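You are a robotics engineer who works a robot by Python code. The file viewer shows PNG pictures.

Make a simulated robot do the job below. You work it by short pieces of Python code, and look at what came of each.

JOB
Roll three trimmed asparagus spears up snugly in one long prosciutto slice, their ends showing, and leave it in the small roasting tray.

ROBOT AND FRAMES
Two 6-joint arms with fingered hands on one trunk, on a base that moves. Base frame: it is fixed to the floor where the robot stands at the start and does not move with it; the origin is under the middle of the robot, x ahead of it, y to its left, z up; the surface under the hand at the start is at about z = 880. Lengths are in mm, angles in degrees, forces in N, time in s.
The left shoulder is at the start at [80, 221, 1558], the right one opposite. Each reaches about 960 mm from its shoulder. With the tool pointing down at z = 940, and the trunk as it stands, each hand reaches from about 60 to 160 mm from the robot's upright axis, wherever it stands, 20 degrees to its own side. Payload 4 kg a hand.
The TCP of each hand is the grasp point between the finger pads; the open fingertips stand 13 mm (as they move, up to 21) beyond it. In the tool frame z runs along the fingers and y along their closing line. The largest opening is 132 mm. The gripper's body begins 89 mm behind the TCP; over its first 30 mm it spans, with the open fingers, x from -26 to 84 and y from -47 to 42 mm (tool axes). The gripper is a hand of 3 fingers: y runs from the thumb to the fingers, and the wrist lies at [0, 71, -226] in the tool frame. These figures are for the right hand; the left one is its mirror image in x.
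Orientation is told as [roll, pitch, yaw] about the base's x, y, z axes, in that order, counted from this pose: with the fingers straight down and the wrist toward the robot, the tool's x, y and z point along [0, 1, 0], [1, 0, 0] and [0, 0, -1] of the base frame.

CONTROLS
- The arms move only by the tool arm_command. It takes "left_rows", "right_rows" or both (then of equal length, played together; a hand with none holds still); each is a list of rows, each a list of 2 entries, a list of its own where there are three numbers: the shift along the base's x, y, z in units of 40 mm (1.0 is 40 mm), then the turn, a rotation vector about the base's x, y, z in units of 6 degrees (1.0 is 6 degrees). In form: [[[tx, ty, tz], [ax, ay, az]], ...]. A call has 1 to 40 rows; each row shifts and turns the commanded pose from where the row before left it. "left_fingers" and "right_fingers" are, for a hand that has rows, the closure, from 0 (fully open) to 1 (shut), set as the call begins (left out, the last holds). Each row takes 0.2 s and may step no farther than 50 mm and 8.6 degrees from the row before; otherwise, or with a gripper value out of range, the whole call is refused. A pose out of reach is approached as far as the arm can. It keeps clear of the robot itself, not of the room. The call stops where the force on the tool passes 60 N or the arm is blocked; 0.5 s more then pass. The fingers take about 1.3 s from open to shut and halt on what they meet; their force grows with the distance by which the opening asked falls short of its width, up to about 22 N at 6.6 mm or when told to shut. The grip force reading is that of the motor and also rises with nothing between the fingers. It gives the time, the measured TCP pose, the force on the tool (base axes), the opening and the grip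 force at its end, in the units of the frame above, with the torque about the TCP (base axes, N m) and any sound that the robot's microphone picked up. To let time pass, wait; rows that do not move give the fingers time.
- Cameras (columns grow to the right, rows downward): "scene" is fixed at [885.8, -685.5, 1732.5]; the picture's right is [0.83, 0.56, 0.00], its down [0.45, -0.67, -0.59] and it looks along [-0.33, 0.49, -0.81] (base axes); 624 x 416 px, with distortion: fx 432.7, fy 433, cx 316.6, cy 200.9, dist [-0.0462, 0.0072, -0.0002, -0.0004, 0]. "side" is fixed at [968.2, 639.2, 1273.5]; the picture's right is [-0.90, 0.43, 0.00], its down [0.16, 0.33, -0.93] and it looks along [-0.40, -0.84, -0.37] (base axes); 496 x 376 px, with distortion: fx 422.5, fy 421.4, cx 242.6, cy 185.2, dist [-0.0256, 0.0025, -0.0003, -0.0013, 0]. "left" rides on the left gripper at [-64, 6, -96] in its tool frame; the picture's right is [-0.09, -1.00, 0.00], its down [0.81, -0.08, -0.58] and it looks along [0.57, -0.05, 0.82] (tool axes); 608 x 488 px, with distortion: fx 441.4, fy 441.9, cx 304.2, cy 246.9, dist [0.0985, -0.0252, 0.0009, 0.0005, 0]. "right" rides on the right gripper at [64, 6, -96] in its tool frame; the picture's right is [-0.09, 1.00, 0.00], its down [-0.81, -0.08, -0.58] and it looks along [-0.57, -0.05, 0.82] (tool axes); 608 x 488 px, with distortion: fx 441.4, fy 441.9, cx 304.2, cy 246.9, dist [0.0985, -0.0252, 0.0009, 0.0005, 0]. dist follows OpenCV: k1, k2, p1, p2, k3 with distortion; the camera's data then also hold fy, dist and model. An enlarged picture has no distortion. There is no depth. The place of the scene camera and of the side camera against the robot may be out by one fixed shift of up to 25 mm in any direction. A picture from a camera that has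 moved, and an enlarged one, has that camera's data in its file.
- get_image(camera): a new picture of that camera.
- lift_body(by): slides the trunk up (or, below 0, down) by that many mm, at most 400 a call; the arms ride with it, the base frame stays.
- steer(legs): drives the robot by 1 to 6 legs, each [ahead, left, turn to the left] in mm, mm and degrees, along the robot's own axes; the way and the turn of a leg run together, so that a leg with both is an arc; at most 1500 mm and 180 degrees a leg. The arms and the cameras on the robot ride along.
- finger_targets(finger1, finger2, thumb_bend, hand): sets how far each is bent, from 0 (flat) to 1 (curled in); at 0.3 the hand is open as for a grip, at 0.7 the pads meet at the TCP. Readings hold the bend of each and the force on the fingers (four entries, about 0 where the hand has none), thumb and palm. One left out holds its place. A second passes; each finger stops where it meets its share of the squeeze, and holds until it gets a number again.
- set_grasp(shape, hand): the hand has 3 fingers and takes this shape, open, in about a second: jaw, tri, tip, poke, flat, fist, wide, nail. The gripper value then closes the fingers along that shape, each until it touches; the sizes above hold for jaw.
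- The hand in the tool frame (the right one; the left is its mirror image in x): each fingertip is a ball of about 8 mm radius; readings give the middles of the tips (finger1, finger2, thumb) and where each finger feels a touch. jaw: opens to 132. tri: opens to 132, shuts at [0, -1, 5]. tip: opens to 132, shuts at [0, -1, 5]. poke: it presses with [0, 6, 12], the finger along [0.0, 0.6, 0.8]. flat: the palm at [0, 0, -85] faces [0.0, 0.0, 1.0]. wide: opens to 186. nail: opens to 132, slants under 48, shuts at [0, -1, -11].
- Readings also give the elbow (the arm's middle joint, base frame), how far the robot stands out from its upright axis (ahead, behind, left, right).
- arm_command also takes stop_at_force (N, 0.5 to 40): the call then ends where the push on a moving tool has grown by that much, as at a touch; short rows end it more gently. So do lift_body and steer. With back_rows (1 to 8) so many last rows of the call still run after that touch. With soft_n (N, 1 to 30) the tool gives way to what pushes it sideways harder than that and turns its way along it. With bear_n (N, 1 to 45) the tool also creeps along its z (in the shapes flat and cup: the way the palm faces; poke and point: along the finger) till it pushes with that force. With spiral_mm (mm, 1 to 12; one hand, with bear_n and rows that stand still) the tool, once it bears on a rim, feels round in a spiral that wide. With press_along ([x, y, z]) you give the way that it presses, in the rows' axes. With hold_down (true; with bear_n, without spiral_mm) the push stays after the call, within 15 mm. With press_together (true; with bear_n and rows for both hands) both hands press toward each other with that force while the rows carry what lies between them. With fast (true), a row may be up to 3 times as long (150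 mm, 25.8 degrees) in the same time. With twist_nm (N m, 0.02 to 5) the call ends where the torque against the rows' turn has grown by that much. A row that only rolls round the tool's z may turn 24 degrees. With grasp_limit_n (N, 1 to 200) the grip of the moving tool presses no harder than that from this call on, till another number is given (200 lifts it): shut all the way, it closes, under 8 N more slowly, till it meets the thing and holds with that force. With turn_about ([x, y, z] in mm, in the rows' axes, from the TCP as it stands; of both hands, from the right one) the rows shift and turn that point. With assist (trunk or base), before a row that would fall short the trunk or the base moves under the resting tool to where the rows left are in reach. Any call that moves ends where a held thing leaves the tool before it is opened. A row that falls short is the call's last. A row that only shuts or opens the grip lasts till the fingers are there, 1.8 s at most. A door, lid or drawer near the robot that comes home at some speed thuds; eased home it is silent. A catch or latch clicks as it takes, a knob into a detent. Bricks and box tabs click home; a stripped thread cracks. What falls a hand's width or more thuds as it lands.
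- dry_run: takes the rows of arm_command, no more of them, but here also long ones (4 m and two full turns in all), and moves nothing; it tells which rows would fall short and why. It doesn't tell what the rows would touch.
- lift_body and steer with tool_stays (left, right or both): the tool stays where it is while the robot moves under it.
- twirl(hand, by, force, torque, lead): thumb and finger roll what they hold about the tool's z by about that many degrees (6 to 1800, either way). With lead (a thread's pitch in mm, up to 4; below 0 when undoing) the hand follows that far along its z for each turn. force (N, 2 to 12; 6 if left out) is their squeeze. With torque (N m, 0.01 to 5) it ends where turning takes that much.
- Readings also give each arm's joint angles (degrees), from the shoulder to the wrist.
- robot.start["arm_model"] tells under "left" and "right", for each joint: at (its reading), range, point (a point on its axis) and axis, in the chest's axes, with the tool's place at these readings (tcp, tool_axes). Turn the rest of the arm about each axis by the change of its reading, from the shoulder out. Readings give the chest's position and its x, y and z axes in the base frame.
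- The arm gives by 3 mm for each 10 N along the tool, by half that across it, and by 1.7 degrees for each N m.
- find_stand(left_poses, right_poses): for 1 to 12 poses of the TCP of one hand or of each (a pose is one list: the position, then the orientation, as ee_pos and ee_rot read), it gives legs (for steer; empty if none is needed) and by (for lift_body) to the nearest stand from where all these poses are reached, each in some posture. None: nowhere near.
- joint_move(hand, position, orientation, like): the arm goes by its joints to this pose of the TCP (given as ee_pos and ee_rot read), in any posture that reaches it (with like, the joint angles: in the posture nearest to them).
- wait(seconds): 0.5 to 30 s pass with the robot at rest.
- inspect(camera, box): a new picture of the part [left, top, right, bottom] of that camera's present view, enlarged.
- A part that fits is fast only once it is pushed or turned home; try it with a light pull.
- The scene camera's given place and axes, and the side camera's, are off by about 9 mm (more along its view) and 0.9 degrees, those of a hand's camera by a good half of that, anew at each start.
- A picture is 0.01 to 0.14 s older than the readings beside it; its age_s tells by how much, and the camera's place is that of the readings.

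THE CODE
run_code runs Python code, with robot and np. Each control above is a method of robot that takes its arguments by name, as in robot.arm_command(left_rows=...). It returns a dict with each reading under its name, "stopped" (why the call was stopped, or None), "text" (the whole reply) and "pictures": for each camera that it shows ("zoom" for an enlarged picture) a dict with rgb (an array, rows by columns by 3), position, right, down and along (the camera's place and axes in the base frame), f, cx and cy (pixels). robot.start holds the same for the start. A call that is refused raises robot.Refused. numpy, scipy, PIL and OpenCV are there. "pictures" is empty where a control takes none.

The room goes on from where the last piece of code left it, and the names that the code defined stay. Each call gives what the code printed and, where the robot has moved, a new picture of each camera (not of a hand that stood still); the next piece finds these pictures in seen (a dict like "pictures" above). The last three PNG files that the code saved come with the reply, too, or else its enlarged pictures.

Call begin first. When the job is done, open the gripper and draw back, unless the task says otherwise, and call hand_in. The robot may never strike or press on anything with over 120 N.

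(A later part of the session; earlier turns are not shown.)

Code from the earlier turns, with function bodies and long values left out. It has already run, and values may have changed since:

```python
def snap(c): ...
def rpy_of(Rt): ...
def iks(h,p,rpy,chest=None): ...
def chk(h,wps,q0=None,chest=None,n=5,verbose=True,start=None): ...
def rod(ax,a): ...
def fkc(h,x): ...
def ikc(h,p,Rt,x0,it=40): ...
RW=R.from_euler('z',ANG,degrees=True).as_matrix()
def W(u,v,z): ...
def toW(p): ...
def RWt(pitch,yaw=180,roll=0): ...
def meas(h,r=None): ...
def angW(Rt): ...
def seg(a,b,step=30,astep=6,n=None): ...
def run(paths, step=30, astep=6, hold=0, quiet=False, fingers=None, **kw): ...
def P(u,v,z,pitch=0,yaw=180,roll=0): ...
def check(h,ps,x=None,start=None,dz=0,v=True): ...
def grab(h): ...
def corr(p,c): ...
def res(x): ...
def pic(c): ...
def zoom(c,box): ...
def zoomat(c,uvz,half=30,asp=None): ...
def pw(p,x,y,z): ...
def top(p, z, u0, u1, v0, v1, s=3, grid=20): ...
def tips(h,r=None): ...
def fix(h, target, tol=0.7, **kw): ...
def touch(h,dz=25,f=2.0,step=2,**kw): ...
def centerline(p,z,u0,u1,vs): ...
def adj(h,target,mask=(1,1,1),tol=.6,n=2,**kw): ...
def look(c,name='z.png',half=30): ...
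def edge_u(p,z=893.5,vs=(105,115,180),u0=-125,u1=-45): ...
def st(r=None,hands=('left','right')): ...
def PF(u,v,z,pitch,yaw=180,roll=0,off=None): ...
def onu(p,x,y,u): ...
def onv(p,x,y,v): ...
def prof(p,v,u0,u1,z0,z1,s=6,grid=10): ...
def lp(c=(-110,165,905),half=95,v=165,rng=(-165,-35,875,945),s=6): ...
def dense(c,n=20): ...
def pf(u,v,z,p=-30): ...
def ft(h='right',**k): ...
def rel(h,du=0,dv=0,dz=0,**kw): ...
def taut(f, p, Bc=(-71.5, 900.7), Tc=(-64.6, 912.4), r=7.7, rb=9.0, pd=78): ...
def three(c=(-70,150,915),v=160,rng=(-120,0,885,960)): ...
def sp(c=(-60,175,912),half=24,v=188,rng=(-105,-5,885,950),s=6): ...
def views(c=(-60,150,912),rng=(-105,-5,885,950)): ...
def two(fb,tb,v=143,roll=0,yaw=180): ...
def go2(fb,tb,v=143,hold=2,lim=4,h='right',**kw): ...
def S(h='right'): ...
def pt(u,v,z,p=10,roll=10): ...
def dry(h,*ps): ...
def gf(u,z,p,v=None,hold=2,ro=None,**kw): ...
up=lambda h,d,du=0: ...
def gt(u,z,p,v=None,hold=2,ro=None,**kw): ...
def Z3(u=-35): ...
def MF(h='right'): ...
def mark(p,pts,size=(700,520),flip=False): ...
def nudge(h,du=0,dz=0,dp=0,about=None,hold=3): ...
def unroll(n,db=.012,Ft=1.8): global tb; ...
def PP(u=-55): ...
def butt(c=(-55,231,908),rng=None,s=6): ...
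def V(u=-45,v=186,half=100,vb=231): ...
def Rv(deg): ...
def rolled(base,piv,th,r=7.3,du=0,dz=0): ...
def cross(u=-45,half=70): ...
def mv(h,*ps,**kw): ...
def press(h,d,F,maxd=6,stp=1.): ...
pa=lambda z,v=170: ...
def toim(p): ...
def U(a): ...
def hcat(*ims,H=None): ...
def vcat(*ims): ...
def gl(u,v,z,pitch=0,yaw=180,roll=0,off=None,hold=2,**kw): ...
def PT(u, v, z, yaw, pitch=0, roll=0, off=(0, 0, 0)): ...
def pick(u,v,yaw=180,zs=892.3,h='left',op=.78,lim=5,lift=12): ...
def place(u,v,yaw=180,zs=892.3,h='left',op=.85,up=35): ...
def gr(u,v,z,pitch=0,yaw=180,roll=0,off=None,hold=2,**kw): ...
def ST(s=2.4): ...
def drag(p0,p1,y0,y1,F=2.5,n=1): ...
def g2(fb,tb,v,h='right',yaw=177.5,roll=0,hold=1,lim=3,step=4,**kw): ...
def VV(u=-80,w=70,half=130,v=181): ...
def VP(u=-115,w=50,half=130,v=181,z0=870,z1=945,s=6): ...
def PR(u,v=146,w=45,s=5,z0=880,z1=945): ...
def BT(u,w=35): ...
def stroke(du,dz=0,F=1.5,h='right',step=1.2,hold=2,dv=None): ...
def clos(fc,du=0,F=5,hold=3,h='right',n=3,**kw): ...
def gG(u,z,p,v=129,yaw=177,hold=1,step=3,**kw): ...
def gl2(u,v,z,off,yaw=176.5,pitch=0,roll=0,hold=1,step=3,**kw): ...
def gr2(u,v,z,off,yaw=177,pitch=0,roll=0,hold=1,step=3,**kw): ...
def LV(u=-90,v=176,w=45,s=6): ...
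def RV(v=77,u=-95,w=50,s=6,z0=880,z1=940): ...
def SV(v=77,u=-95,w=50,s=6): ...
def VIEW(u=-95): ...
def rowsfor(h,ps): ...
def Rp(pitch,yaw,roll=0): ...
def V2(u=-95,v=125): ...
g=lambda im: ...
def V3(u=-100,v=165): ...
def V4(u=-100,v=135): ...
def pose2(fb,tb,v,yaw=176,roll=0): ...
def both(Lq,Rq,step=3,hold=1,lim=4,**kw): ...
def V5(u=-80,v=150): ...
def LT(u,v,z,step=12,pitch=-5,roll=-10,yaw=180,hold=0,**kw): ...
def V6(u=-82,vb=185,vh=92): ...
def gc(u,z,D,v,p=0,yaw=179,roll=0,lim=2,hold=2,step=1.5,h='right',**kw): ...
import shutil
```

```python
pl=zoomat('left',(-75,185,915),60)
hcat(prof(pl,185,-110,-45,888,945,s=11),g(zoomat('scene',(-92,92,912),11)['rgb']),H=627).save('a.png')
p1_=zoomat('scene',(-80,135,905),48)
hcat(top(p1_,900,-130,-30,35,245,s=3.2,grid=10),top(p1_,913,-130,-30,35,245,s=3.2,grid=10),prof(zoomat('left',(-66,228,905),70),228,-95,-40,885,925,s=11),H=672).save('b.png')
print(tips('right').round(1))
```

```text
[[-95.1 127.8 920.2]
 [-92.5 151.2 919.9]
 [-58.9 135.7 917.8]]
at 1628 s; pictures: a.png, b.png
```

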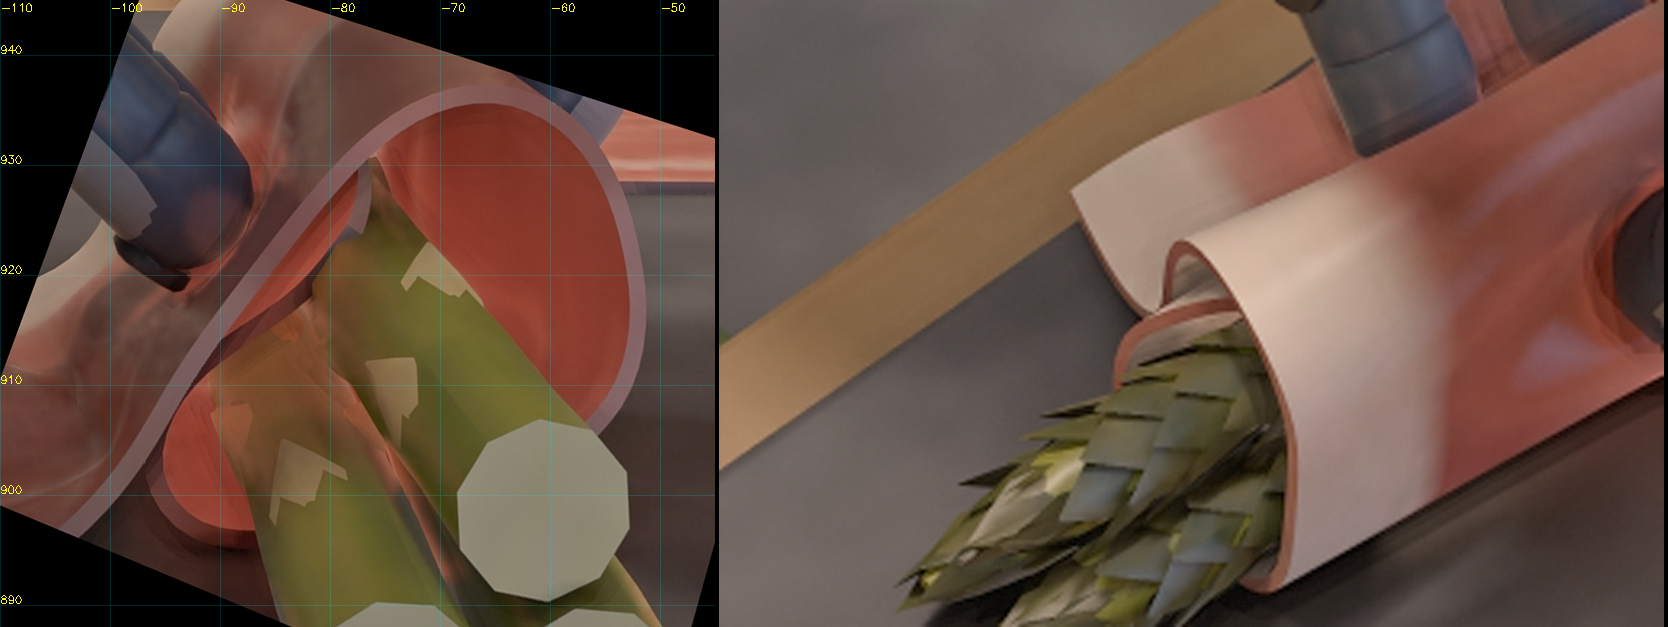

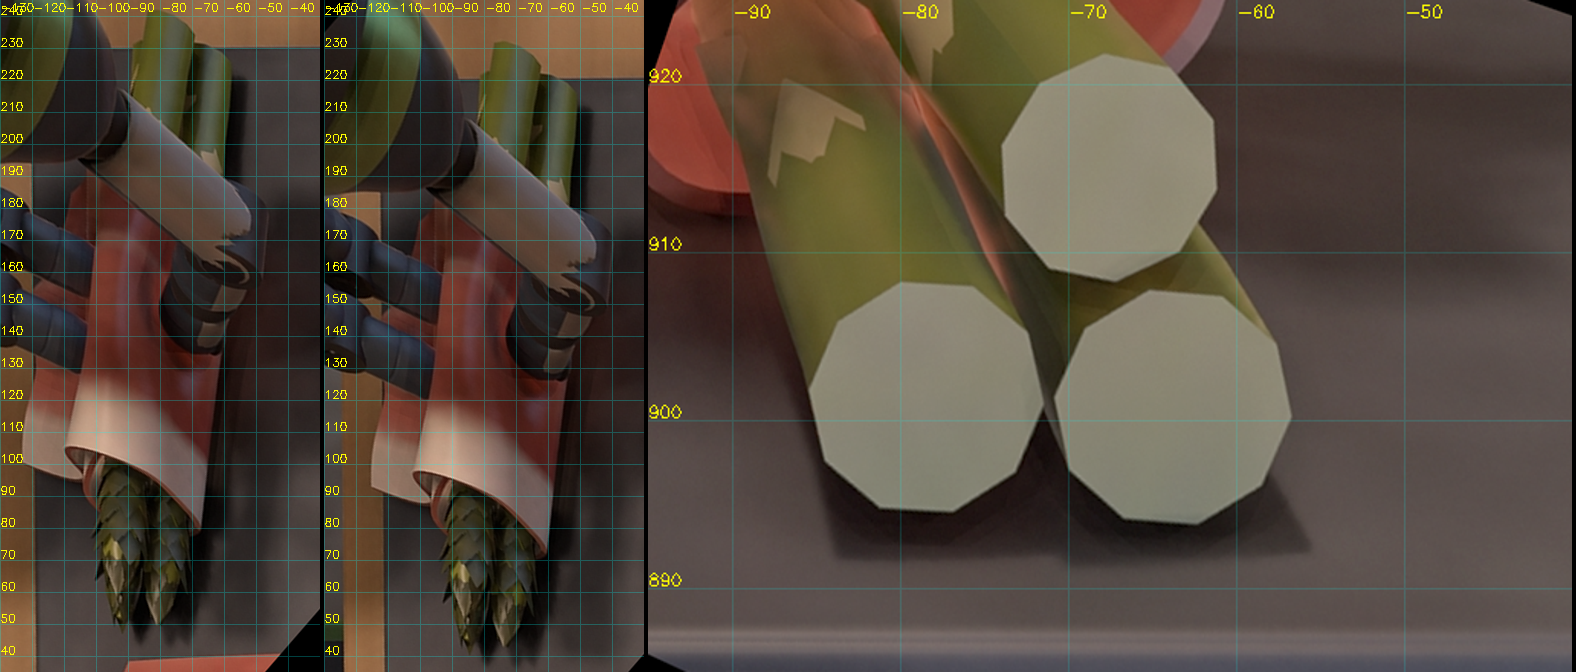

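```python
LD=90.;LFC=1-(LD-17)/132;oL=np.array([0,-(LD/2+.5),4.1])
def LP(u,v,z,pitch=-15,roll=-30,yaw=178): return PT(u,v,z,yaw,pitch,roll,off=oL)
def LB(u,v,z,step=3,hold=1,pitch=-15,roll=-30,yaw=178,**kw):
    r=mv('left',LP(u,v,z,pitch,roll,yaw),step=step,hold=hold,quiet=True,**kw)
    F=MF('left')
    print('LB',tips('left')[2].round(1),'F',F if F is not None else np.round(np.array(r['left_ft_force'])@RW,1),'FR',np.round(np.array(r['right_ft_force'])@RW,1),(r['stopped'] or '')[:60]);return r
ps_=[LP(-40,270,965),LP(-38,215,955),LP(-38,168,935),LP(-42,165,919),LP(-56,164,921),LP(-77,162,932)]
print(robot.dry_run(left_rows=rowsfor('left',ps_))['text'])
```

```text
every row is in reach
left fingertips at the last pose, as now bent (base frame): [[478.0, -17.0, 900.0], [472.0, -36.0, 912.0], [606.0, -48.0, 938.0]]
at 1628 s; pictures: scene, side
```

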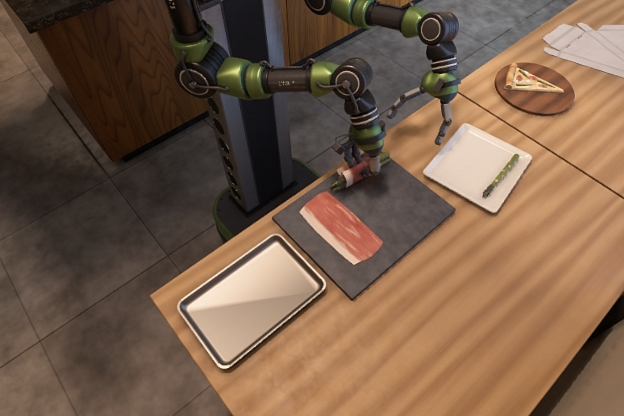

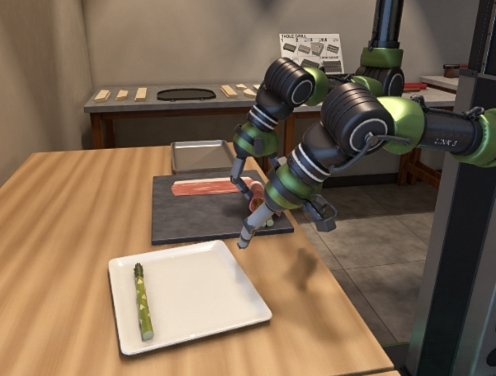

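```python
LD=120.;LFC=1-(LD-17)/132;oL=np.array([0,-(LD/2+.5),4.1])
def LP(u,v,z,pitch=-8,roll=-30,yaw=178): return PT(u,v,z,yaw,pitch,roll,off=oL)
def LB(u,v,z,step=3,hold=1,pitch=-8,roll=-30,yaw=178,**kw):
    r=mv('left',LP(u,v,z,pitch,roll,yaw),step=step,hold=hold,quiet=True,**kw)
    F=MF('left')
    print('LB',tips('left')[2].round(1),'F',F if F is not None else np.round(np.array(r['left_ft_force'])@RW,1),'FR',np.round(np.array(r['right_ft_force'])@RW,1),(r['stopped'] or '')[:60]);return r
LB(-30,290,975,step=20,fingers=LFC,hold=0);LB(-34,215,955,step=15,hold=0);LB(-36,172,938,step=8,stop_at_force=5);LB(-41,166,920,step=5,stop_at_force=5)
print(tips('left').round(1));S()
def V7(u=-76,vb=182,vh=88):
    p1_=zoomat('scene',(u-5,vh+45,905),36)
    hcat(prof(snap('left'),vb,u-50,u+40,880,945,s=7),prof(zoomat('side',(u,vb,912),22),vb,u-50,u+40,880,945,s=7),g(zoomat('scene',(u-12,vh+5,908),16)['rgb']).copy()[:,60:560],H=455).save('a.png')
    hcat(top(p1_,905,u-62,u+40,vh-50,vh+110,s=3,grid=10),p1_['rgb'],g(snap('right')['rgb']),H=480).save('b.png')
V7()
```

```text
L uvz [-84.5 297.5 966.9] pyr [  -5.1 -176.7  -30.6] F [-0.8 -0.2 -0.5] w 102.6 gf 0.0 ff [0.0, 0.0, 0.0, 0.1, 0.1, 0.0] | cmd [-84.5 297.5 966.9]
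  > left hand out of reach, approached as far as the arm can: row 4 (row 4: joint 6 at its end (1 is at the shoulder); short by 10.0 mm and 6.0 degrees)
LB [-24.5 301.  966. ] F [-0.8 -0.2 -0.5] FR [-0.6  0.6 -0.6] 
LB [-35.6 216.7 953.6] F [-0.2 -0.1  0.2] FR [ 0.1 -0.4  0.4] 
LB [-36.5 171.7 938.5] F [ 0.5 -0.2 -0.5] FR [-0.7  0.3  0. ] 
LB [-41.4 166.2 919.9] F [0.6 0.1 0.5] FR [-0.8 -0.1  0.2] 
[[-159.4  172.9  899.1]
 [-159.3  151.7  911.3]
 [ -41.4  166.2  919.9]]
f [-94.5 919.5] t [-59.1 918.1] v 135.8 F [-0.8 -0.1  0.2] ff [0.  0.1 0.  0.  0.  0. ] bend [0.64, 0.65, 0.64] None
at 1635 s; pictures: scene, left, side, a.png, b.png
```

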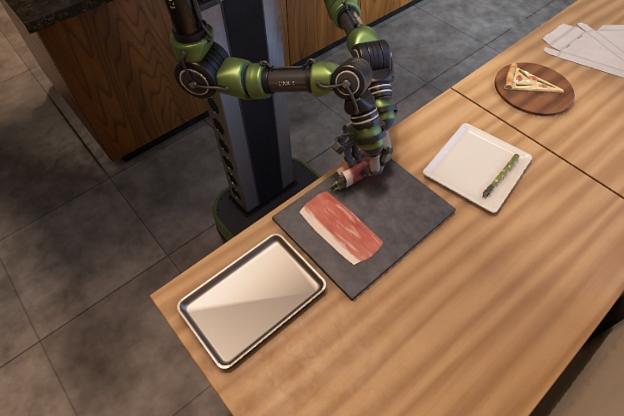

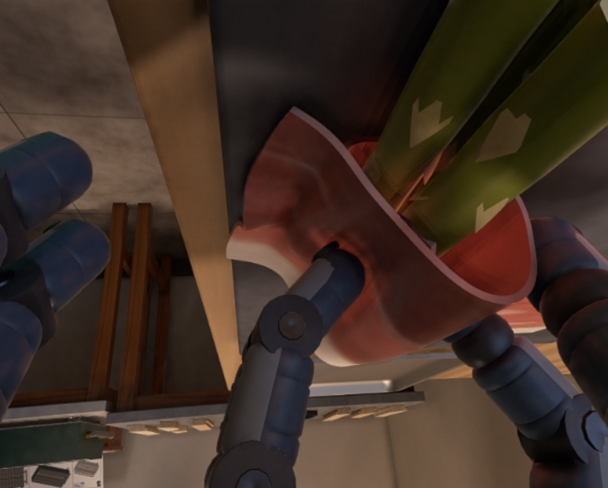

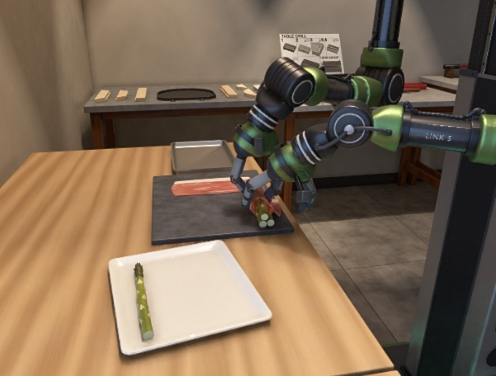

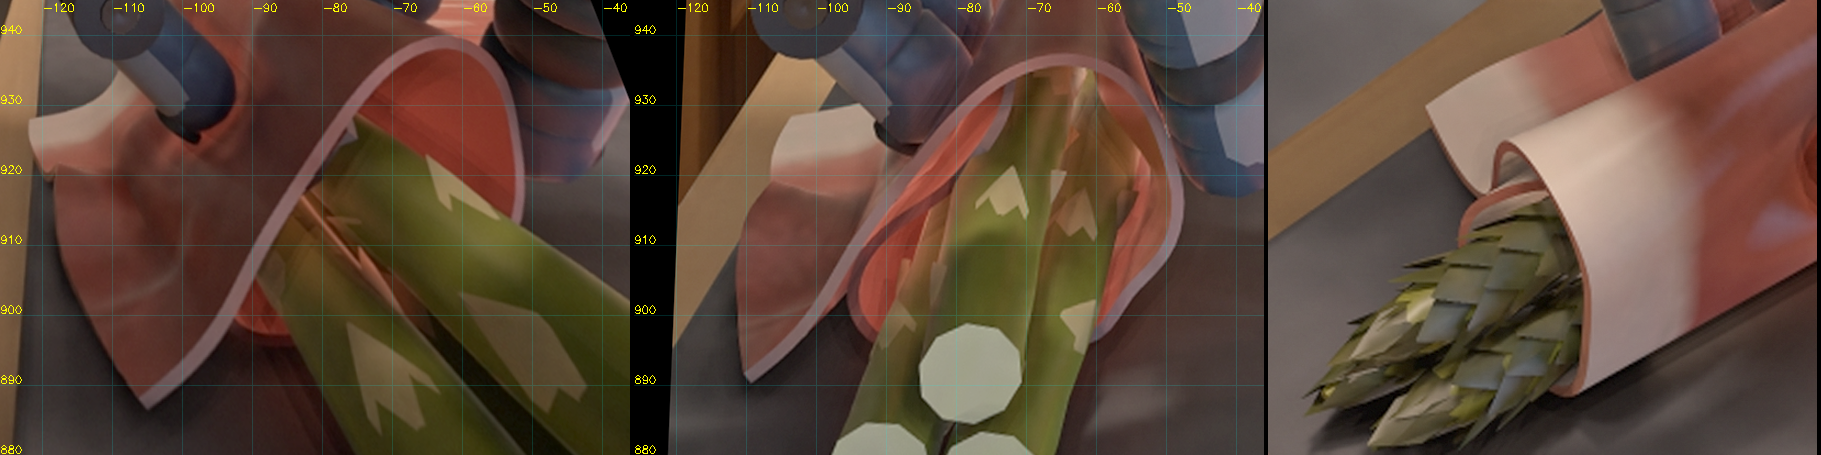

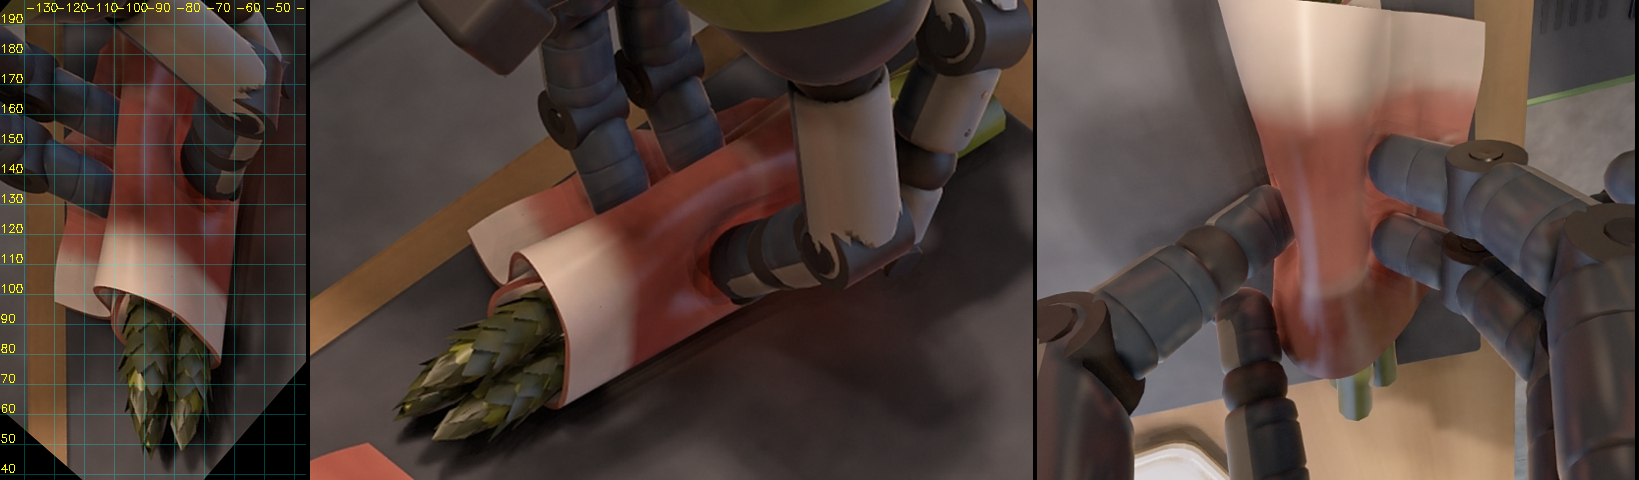

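```python
for q in [(-45,165,911),(-53,164,910),(-56.5,164,919),(-60,163,927),(-67,162.5,932.5),(-75,162,934)]:
    r=LB(*q,step=2.5,hold=2)
    if np.linalg.norm(MF('left'))>5: break
S();V7()
```

```text
LB [-46.6 165.9 910.8] F [ 0.4 -0.2  0.2] FR [ 0.1 -0.1 -0.4] 
LB [-54.1 164.8 909.6] F [ 0.1 -0.1  0.2] FR [-0.1  0.2 -0.2] 
LB [-57.3 164.2 918.3] F [ 0.3 -0.2 -0.2] FR [-1.  -0.2 -0.8] 
LB [-59.6 162.6 926.9] F [ 0.  -0.1  0.1] FR [ 0.1 -0.7  0.1] 
LB [-67.2 162.5 931.7] F [ 0.8  0.  -0.1] FR [-0.5 -1.  -0.6] 
LB [-74.4 161.9 932.8] F [ 0.5  0.3 -0. ] FR [ 0.1 -0.6  0.1] 
f [-95.  919.2] t [-59.2 918.1] v 135.7 F [ 0.1 -0.6  0.1] ff [0.  0.1 0.  0.1 0.  0. ] bend [0.64, 0.65, 0.64] None
at 1644 s; pictures: scene, left, side, a.png, b.png
```

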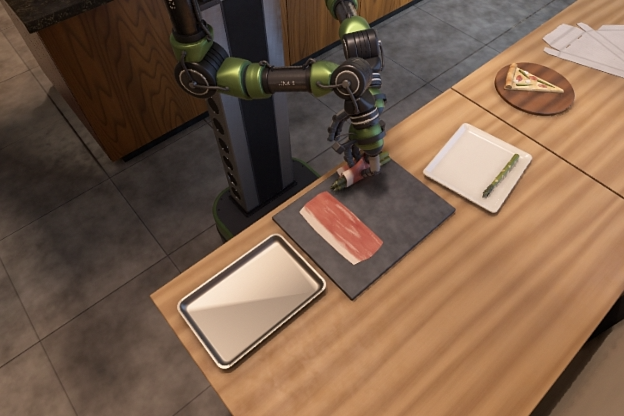

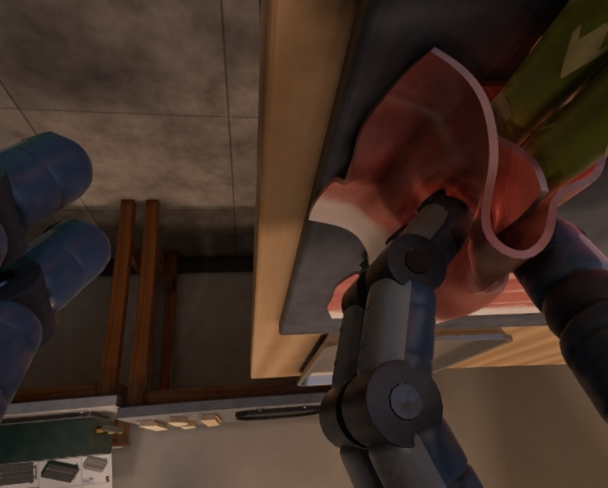

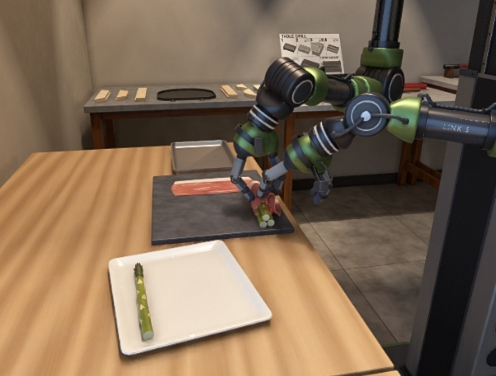

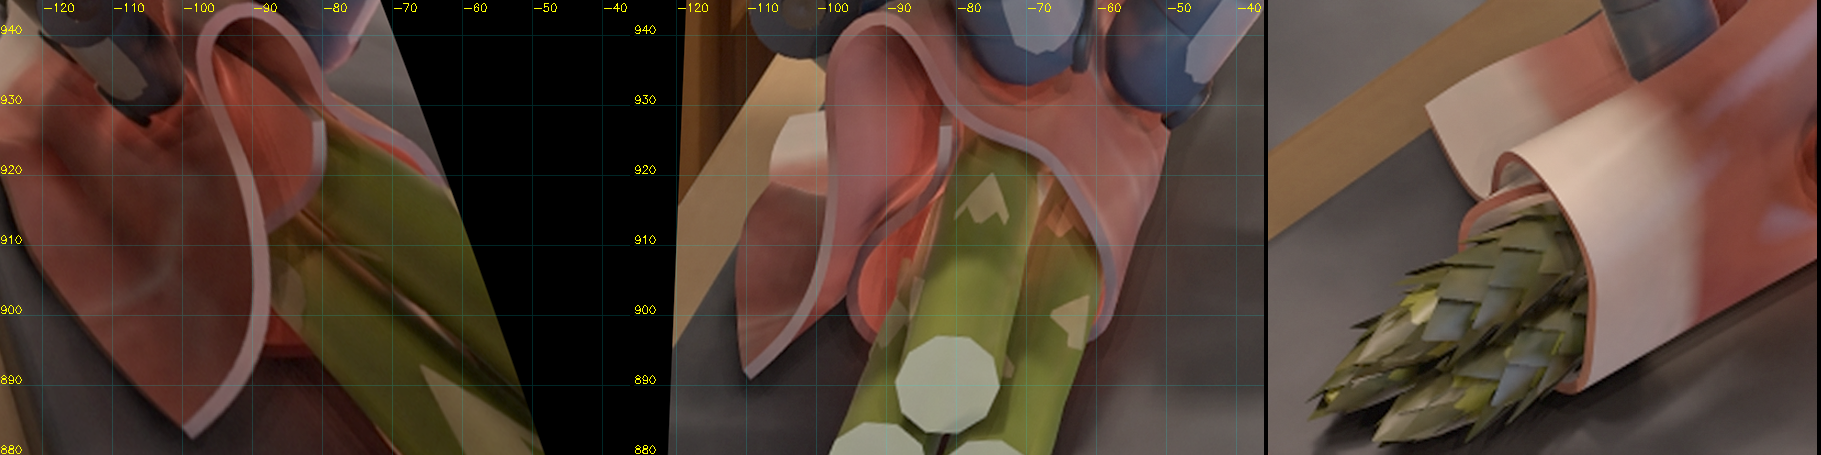

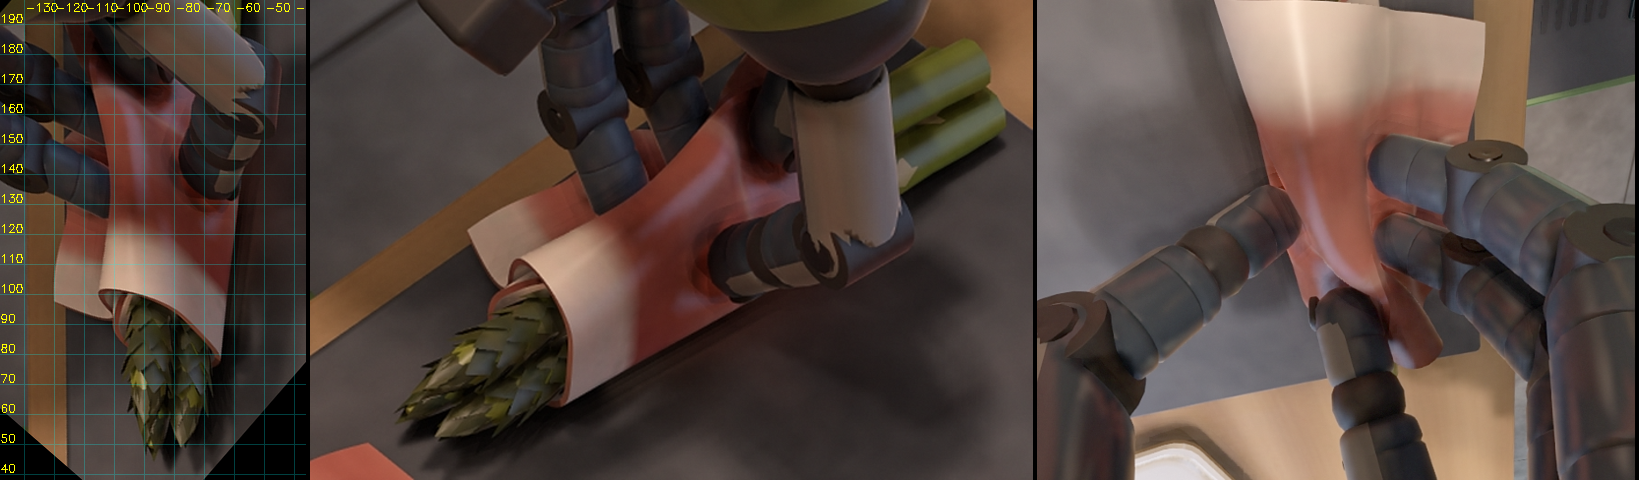

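```python
LB(-70,167,938,step=2.5)
r=gc(-75.8,920.2,30,137,p=11,yaw=174,lim=3,hold=2)
r=gc(-74.3,922.3,28,137,p=19,yaw=174,lim=3,hold=3)
V7()
```

```text
LB [-70.4 165.7 937.9] F [ 0.5 -0.7 -0.1] FR [ 1.1 -0.4 -0.2] 
f [-94.2 922.9] t [-59.3 917.3] v 136.4 D 35.5 F [-0.6 -0.5 -0.8] g 2.3 
f [-89.7 927.7] t [-59.1 919.2] v 136.1 D 31.9 F [-0.5 -0.1 -0.3] g 3.3
at 1648 s; pictures: scene, right, left, side, a.png, b.png
```

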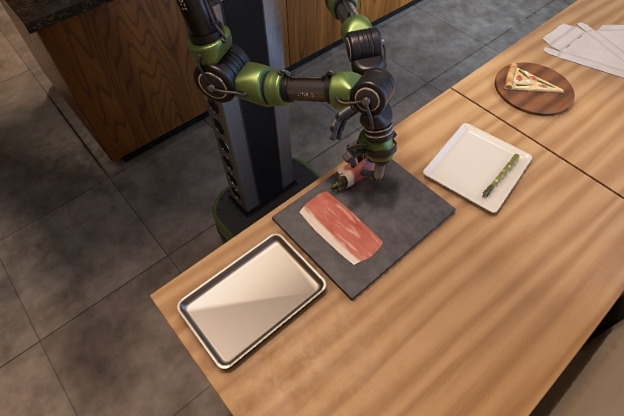

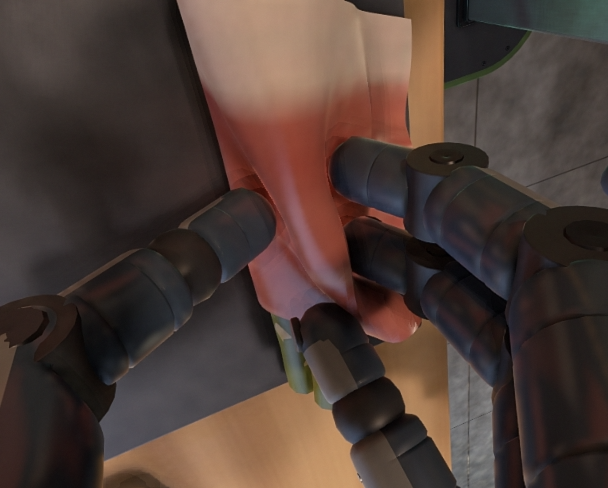

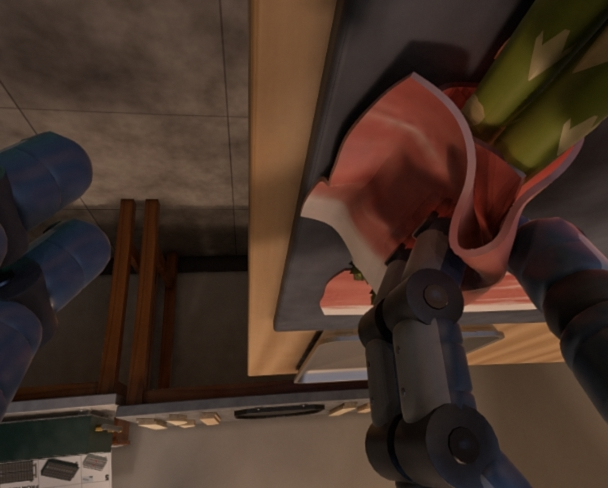

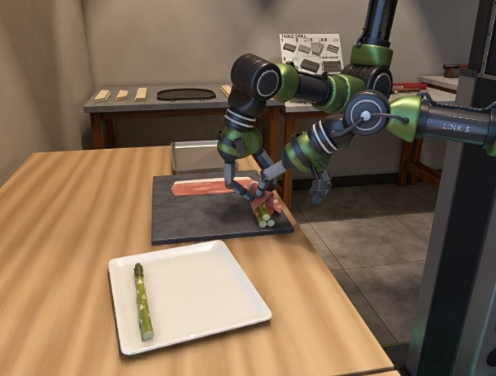

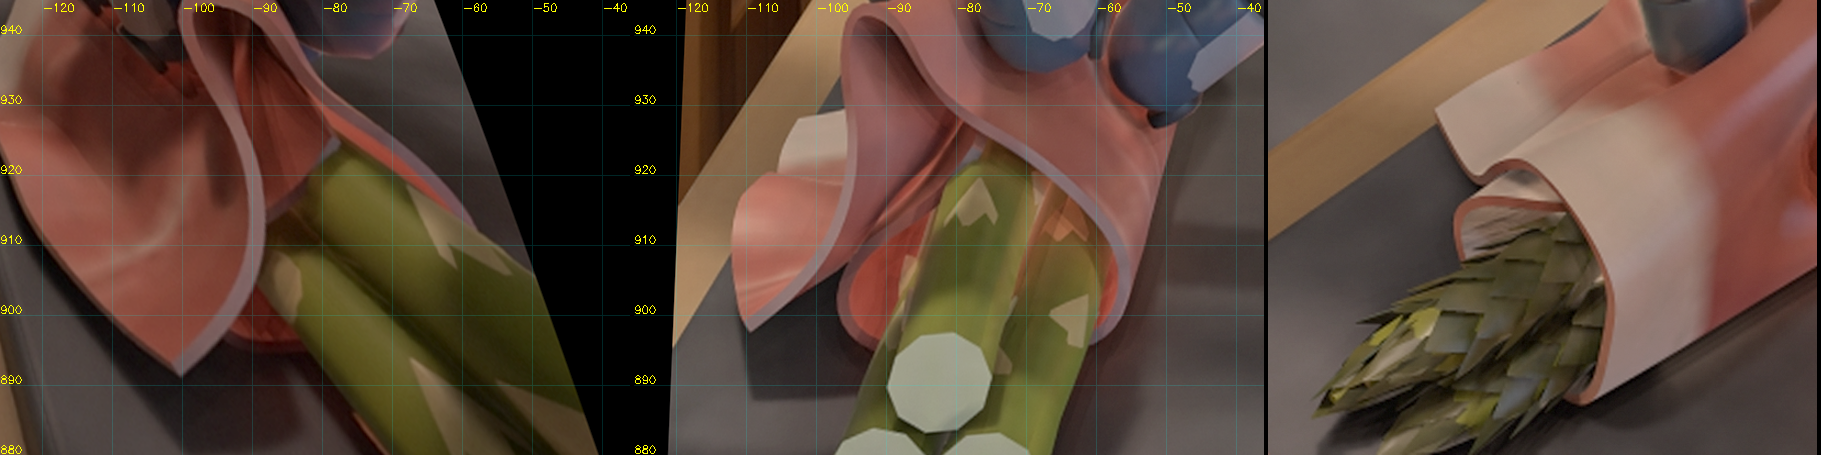

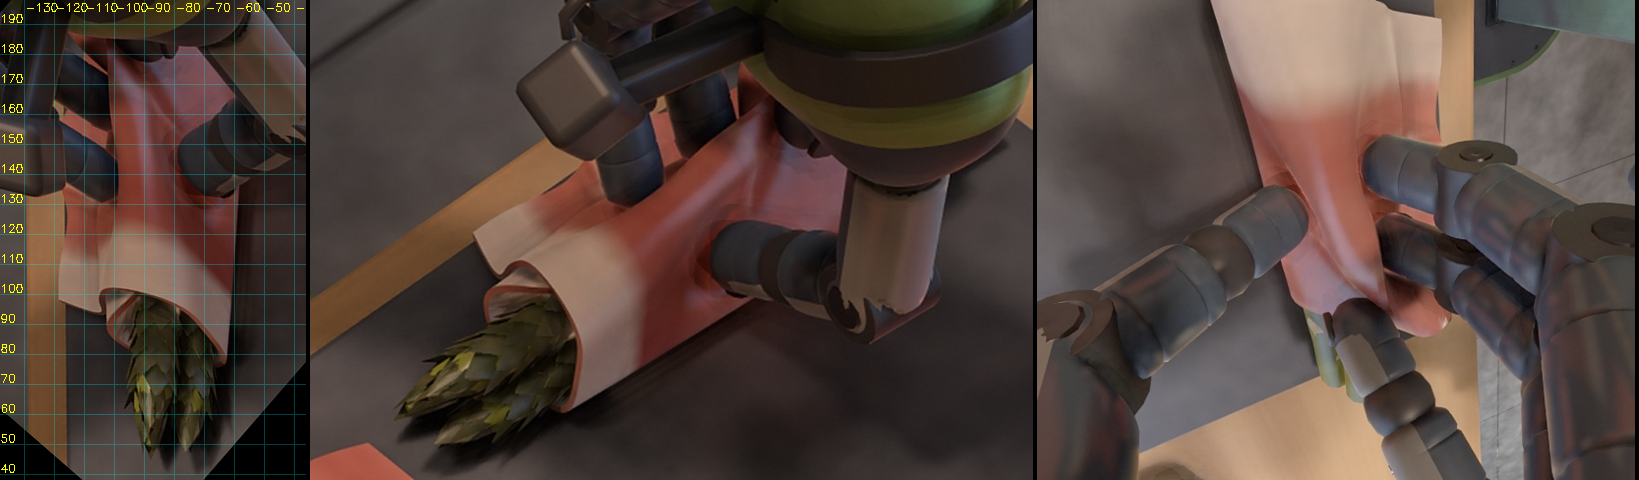

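```python
LB(-79,166,938,step=2.5);LB(-79.5,166,934,step=1.5,hold=2)
z_=934
for k in range(6):
    z_-=.8;LB(-78.5,166,z_,step=1,hold=3)
    if MF('left')[2]>1.8: break
S();V7()
```

```text
LB [-78.8 166.9 938.5] F [ 2.   0.5 -0.3] FR [-0.6  0.9  0.2] 
LB [-79.1 168.  935.1] F [1.4 0.1 1.4] FR [-1.4 -0.7 -0.8] 
LB [-79.4 167.1 932.7] F [1.5 1.2 1.9] FR [-2.  -1.3 -1.3] 
f [-89.9 927.5] t [-58.5 919.5] v 135.2 F [-2.  -1.3 -1.3] ff [0.1 0.  0.  0.  0.  0.1] bend [0.65, 0.65, 0.65] None
at 1652 s; pictures: scene, left, side, a.png, b.png
```

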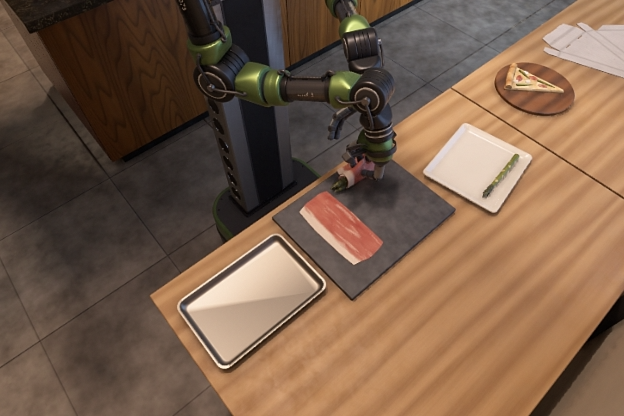

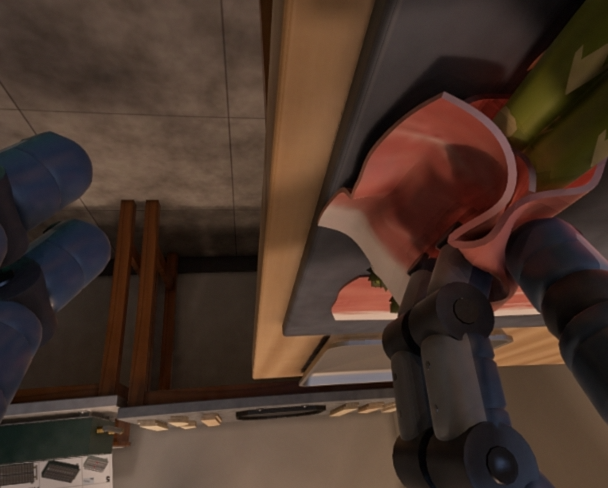

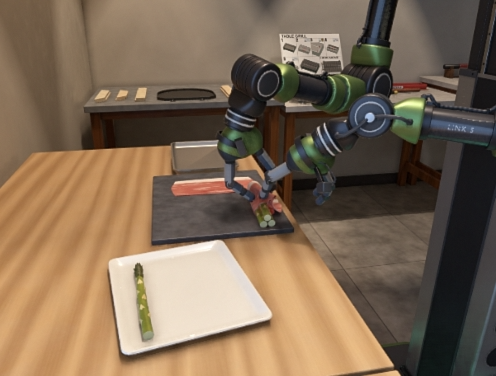

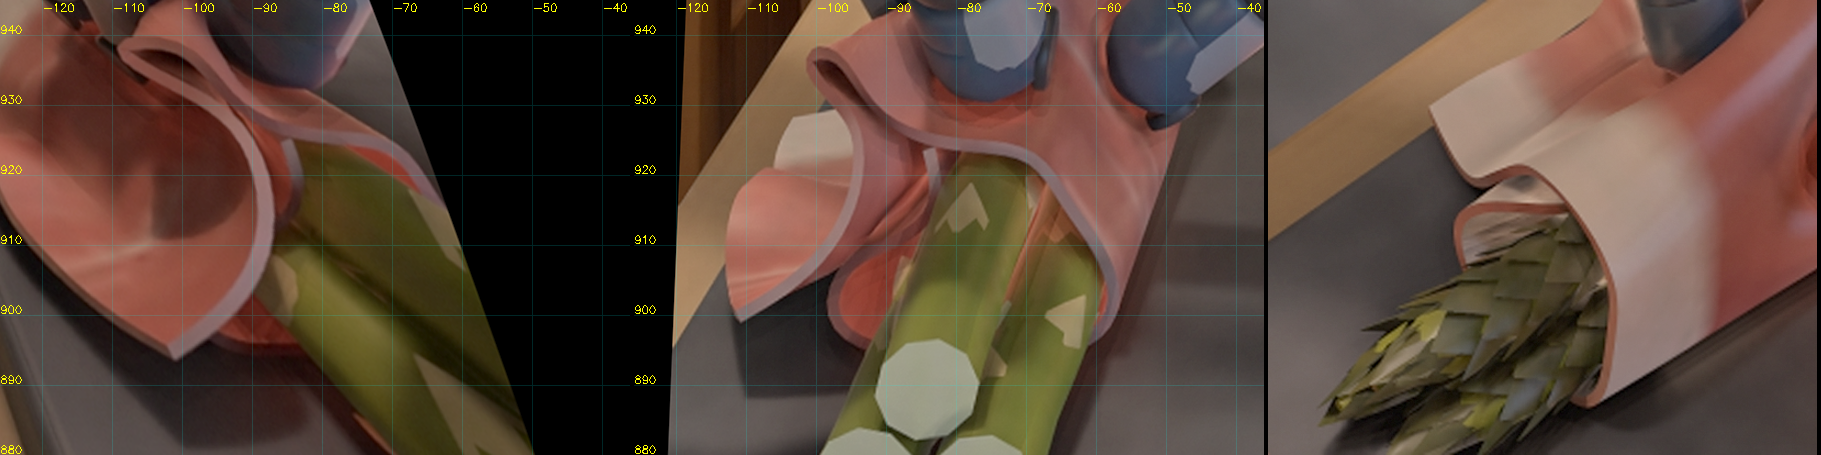

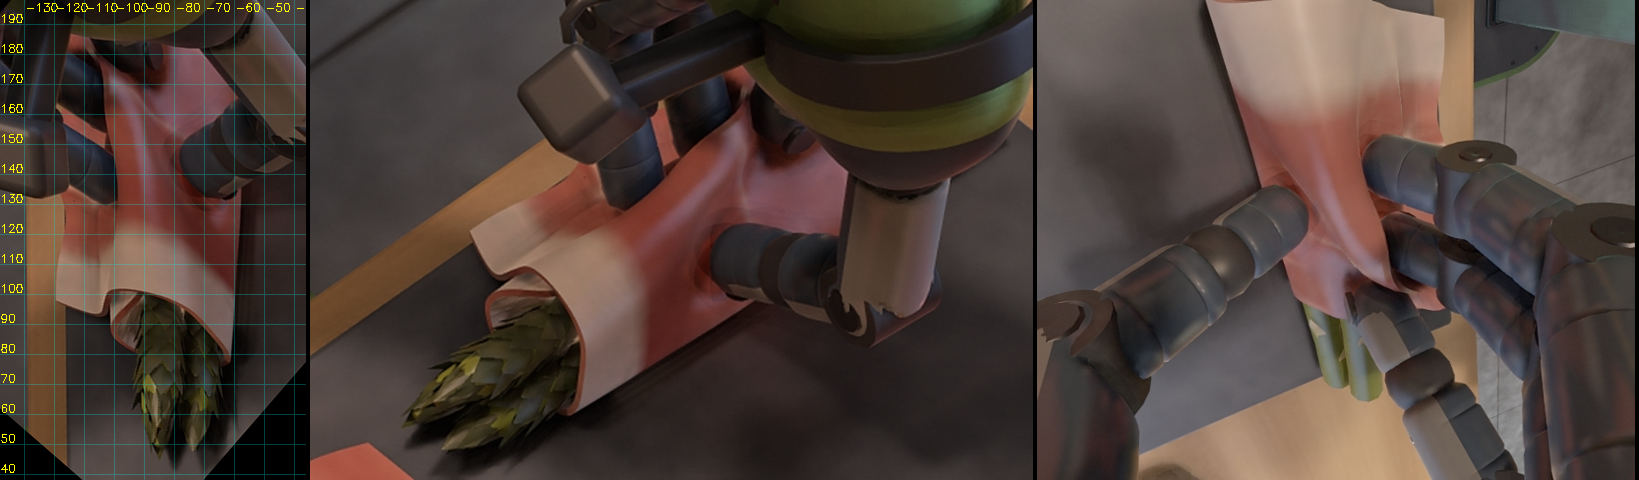

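```python
LB(-75,166,933.5,step=2,hold=1)
for fb,tb in [((-98,925),(-57.5,917)),((-105,915),(-57,915.5)),((-107.5,909.5),(-57,914.5))]:
    r=g2(fb,tb,137,yaw=175,hold=1,lim=3,step=4)
S('left');V7()
```

```text
LB [-76.7 165.5 933.8] F [0.9 1.7 1. ] FR [-0.8 -1.8 -1.1] 
f [-95.5 925.3] t [-54.7 916.5] v 135.3 p 11 F [ 0.2 -0.4 -1.4] ff [0.  0.1 0.1] 
f [-105.3  914.9] t [-58.  915.4] v 135.3 p -1 F [ 0.6  0.2 -0.2] ff [0.  0.  0.1] 
f [-106.3  909.5] t [-56.  914.3] v 135.8 p -6 F [0.6 0.2 0.2] ff [0.  0.1 0. ] 
f [-195.5  918.7] t [-77.1 933.3] v 166.6 F [ 0.7  0.3 -0.3] ff [0.  0.  0.1 0.1 0.1 0.1] bend [0.39, 0.39, 0.4] None
at 1655 s; pictures: scene, right, side, a.png, b.png
```

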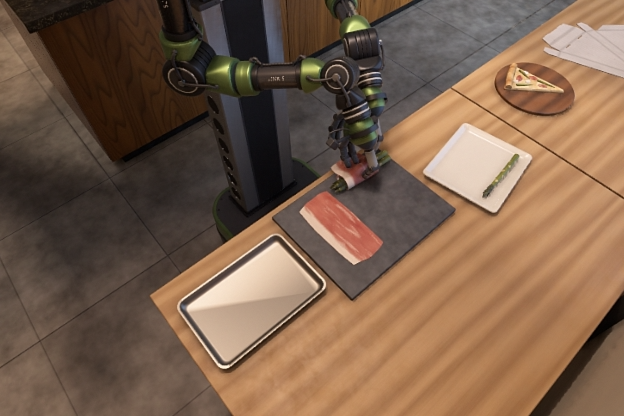

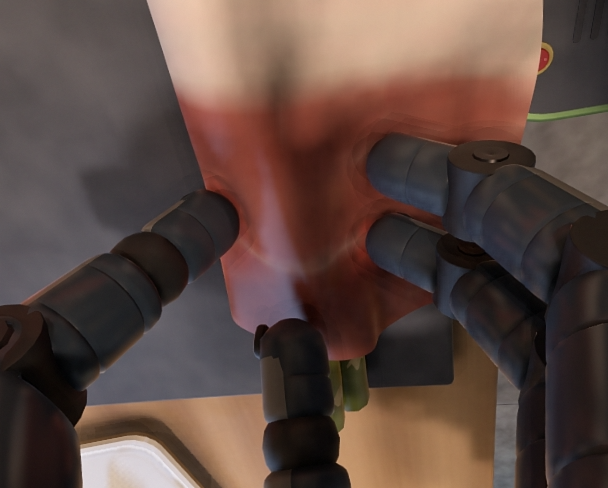

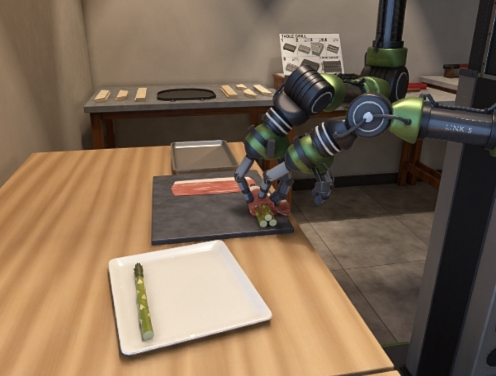

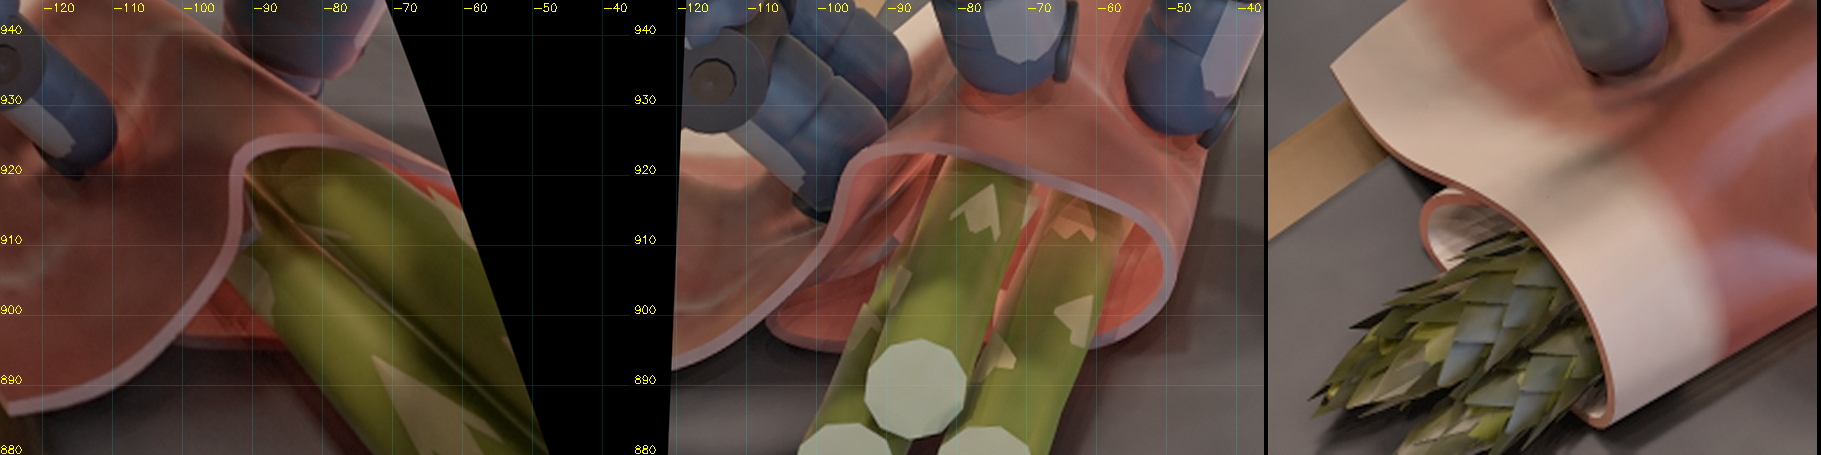

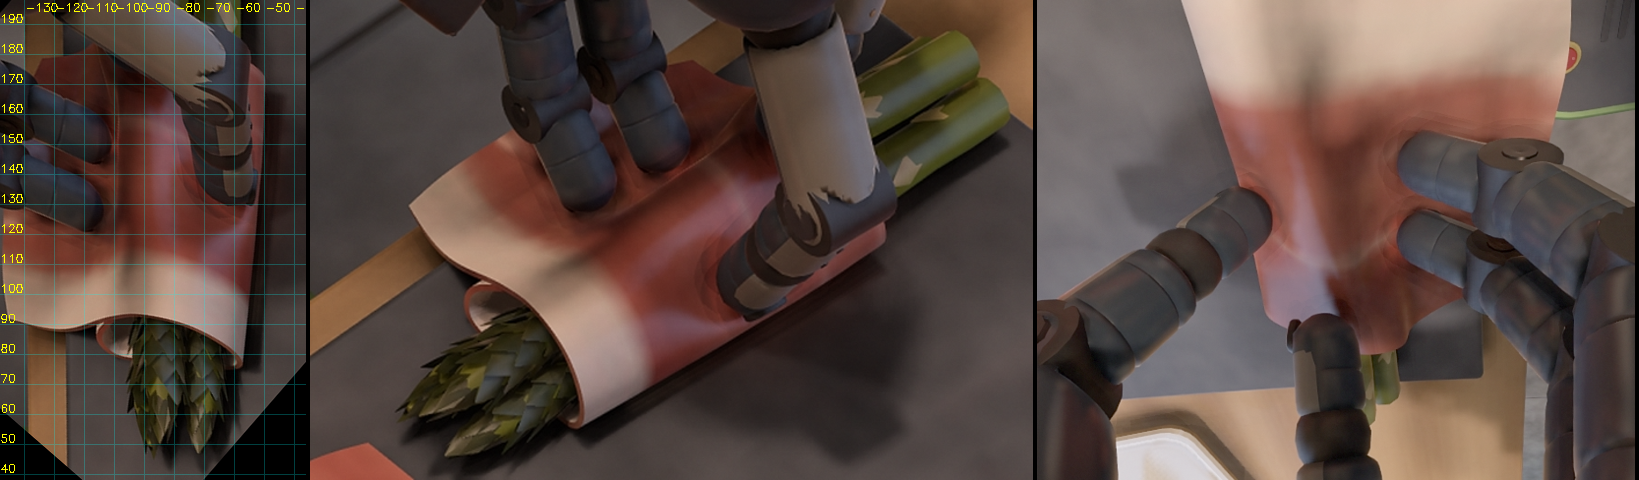

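```python
LB(-74,172,950,step=8,hold=0);LB(-50,235,965,step=20,hold=0,roll=-25)
r=mv('left',P(-70,300,965,0,-165,-20),fingers=.1,quiet=True)
r=mv('left',P(-70,322,944,0,-160,-33),quiet=True)
for fb,tb in [((-104,909.5),(-50,914.5)),((-103,910),(-40,913)),((-102,911),(-32,912))]:
    r=g2(fb,tb,135,yaw=175,hold=2,lim=3,step=4)
V6(u=-76,vb=180,vh=85)
```

```text
LB [-75.2 171.8 949.3] F [-0.1 -0.8  0. ] FR [ 0.2 -0.5  1.4] 
LB [-49.5 234.6 965.8] F [ 0.6  0.5 -0.8] FR [0.6 0.7 0.9] 
f [-104.5  910.1] t [-49.6 915.5] v 133.8 p -5 F [-0.4  0.8  0.3] ff [0. 0. 0.] 
f [-103.1  910.8] t [-39.1 913.7] v 133.9 p -3 F [-0.5 -0.2  0. ] ff [0.1 0.1 0. ] 
f [-101.5  910.1] t [-32.6 911.5] v 133.0 p -1 F [-0.2 -0.  -0.2] ff [0.  0.  0.1]
at 1663 s; pictures: scene, right, left, side, a.png
```

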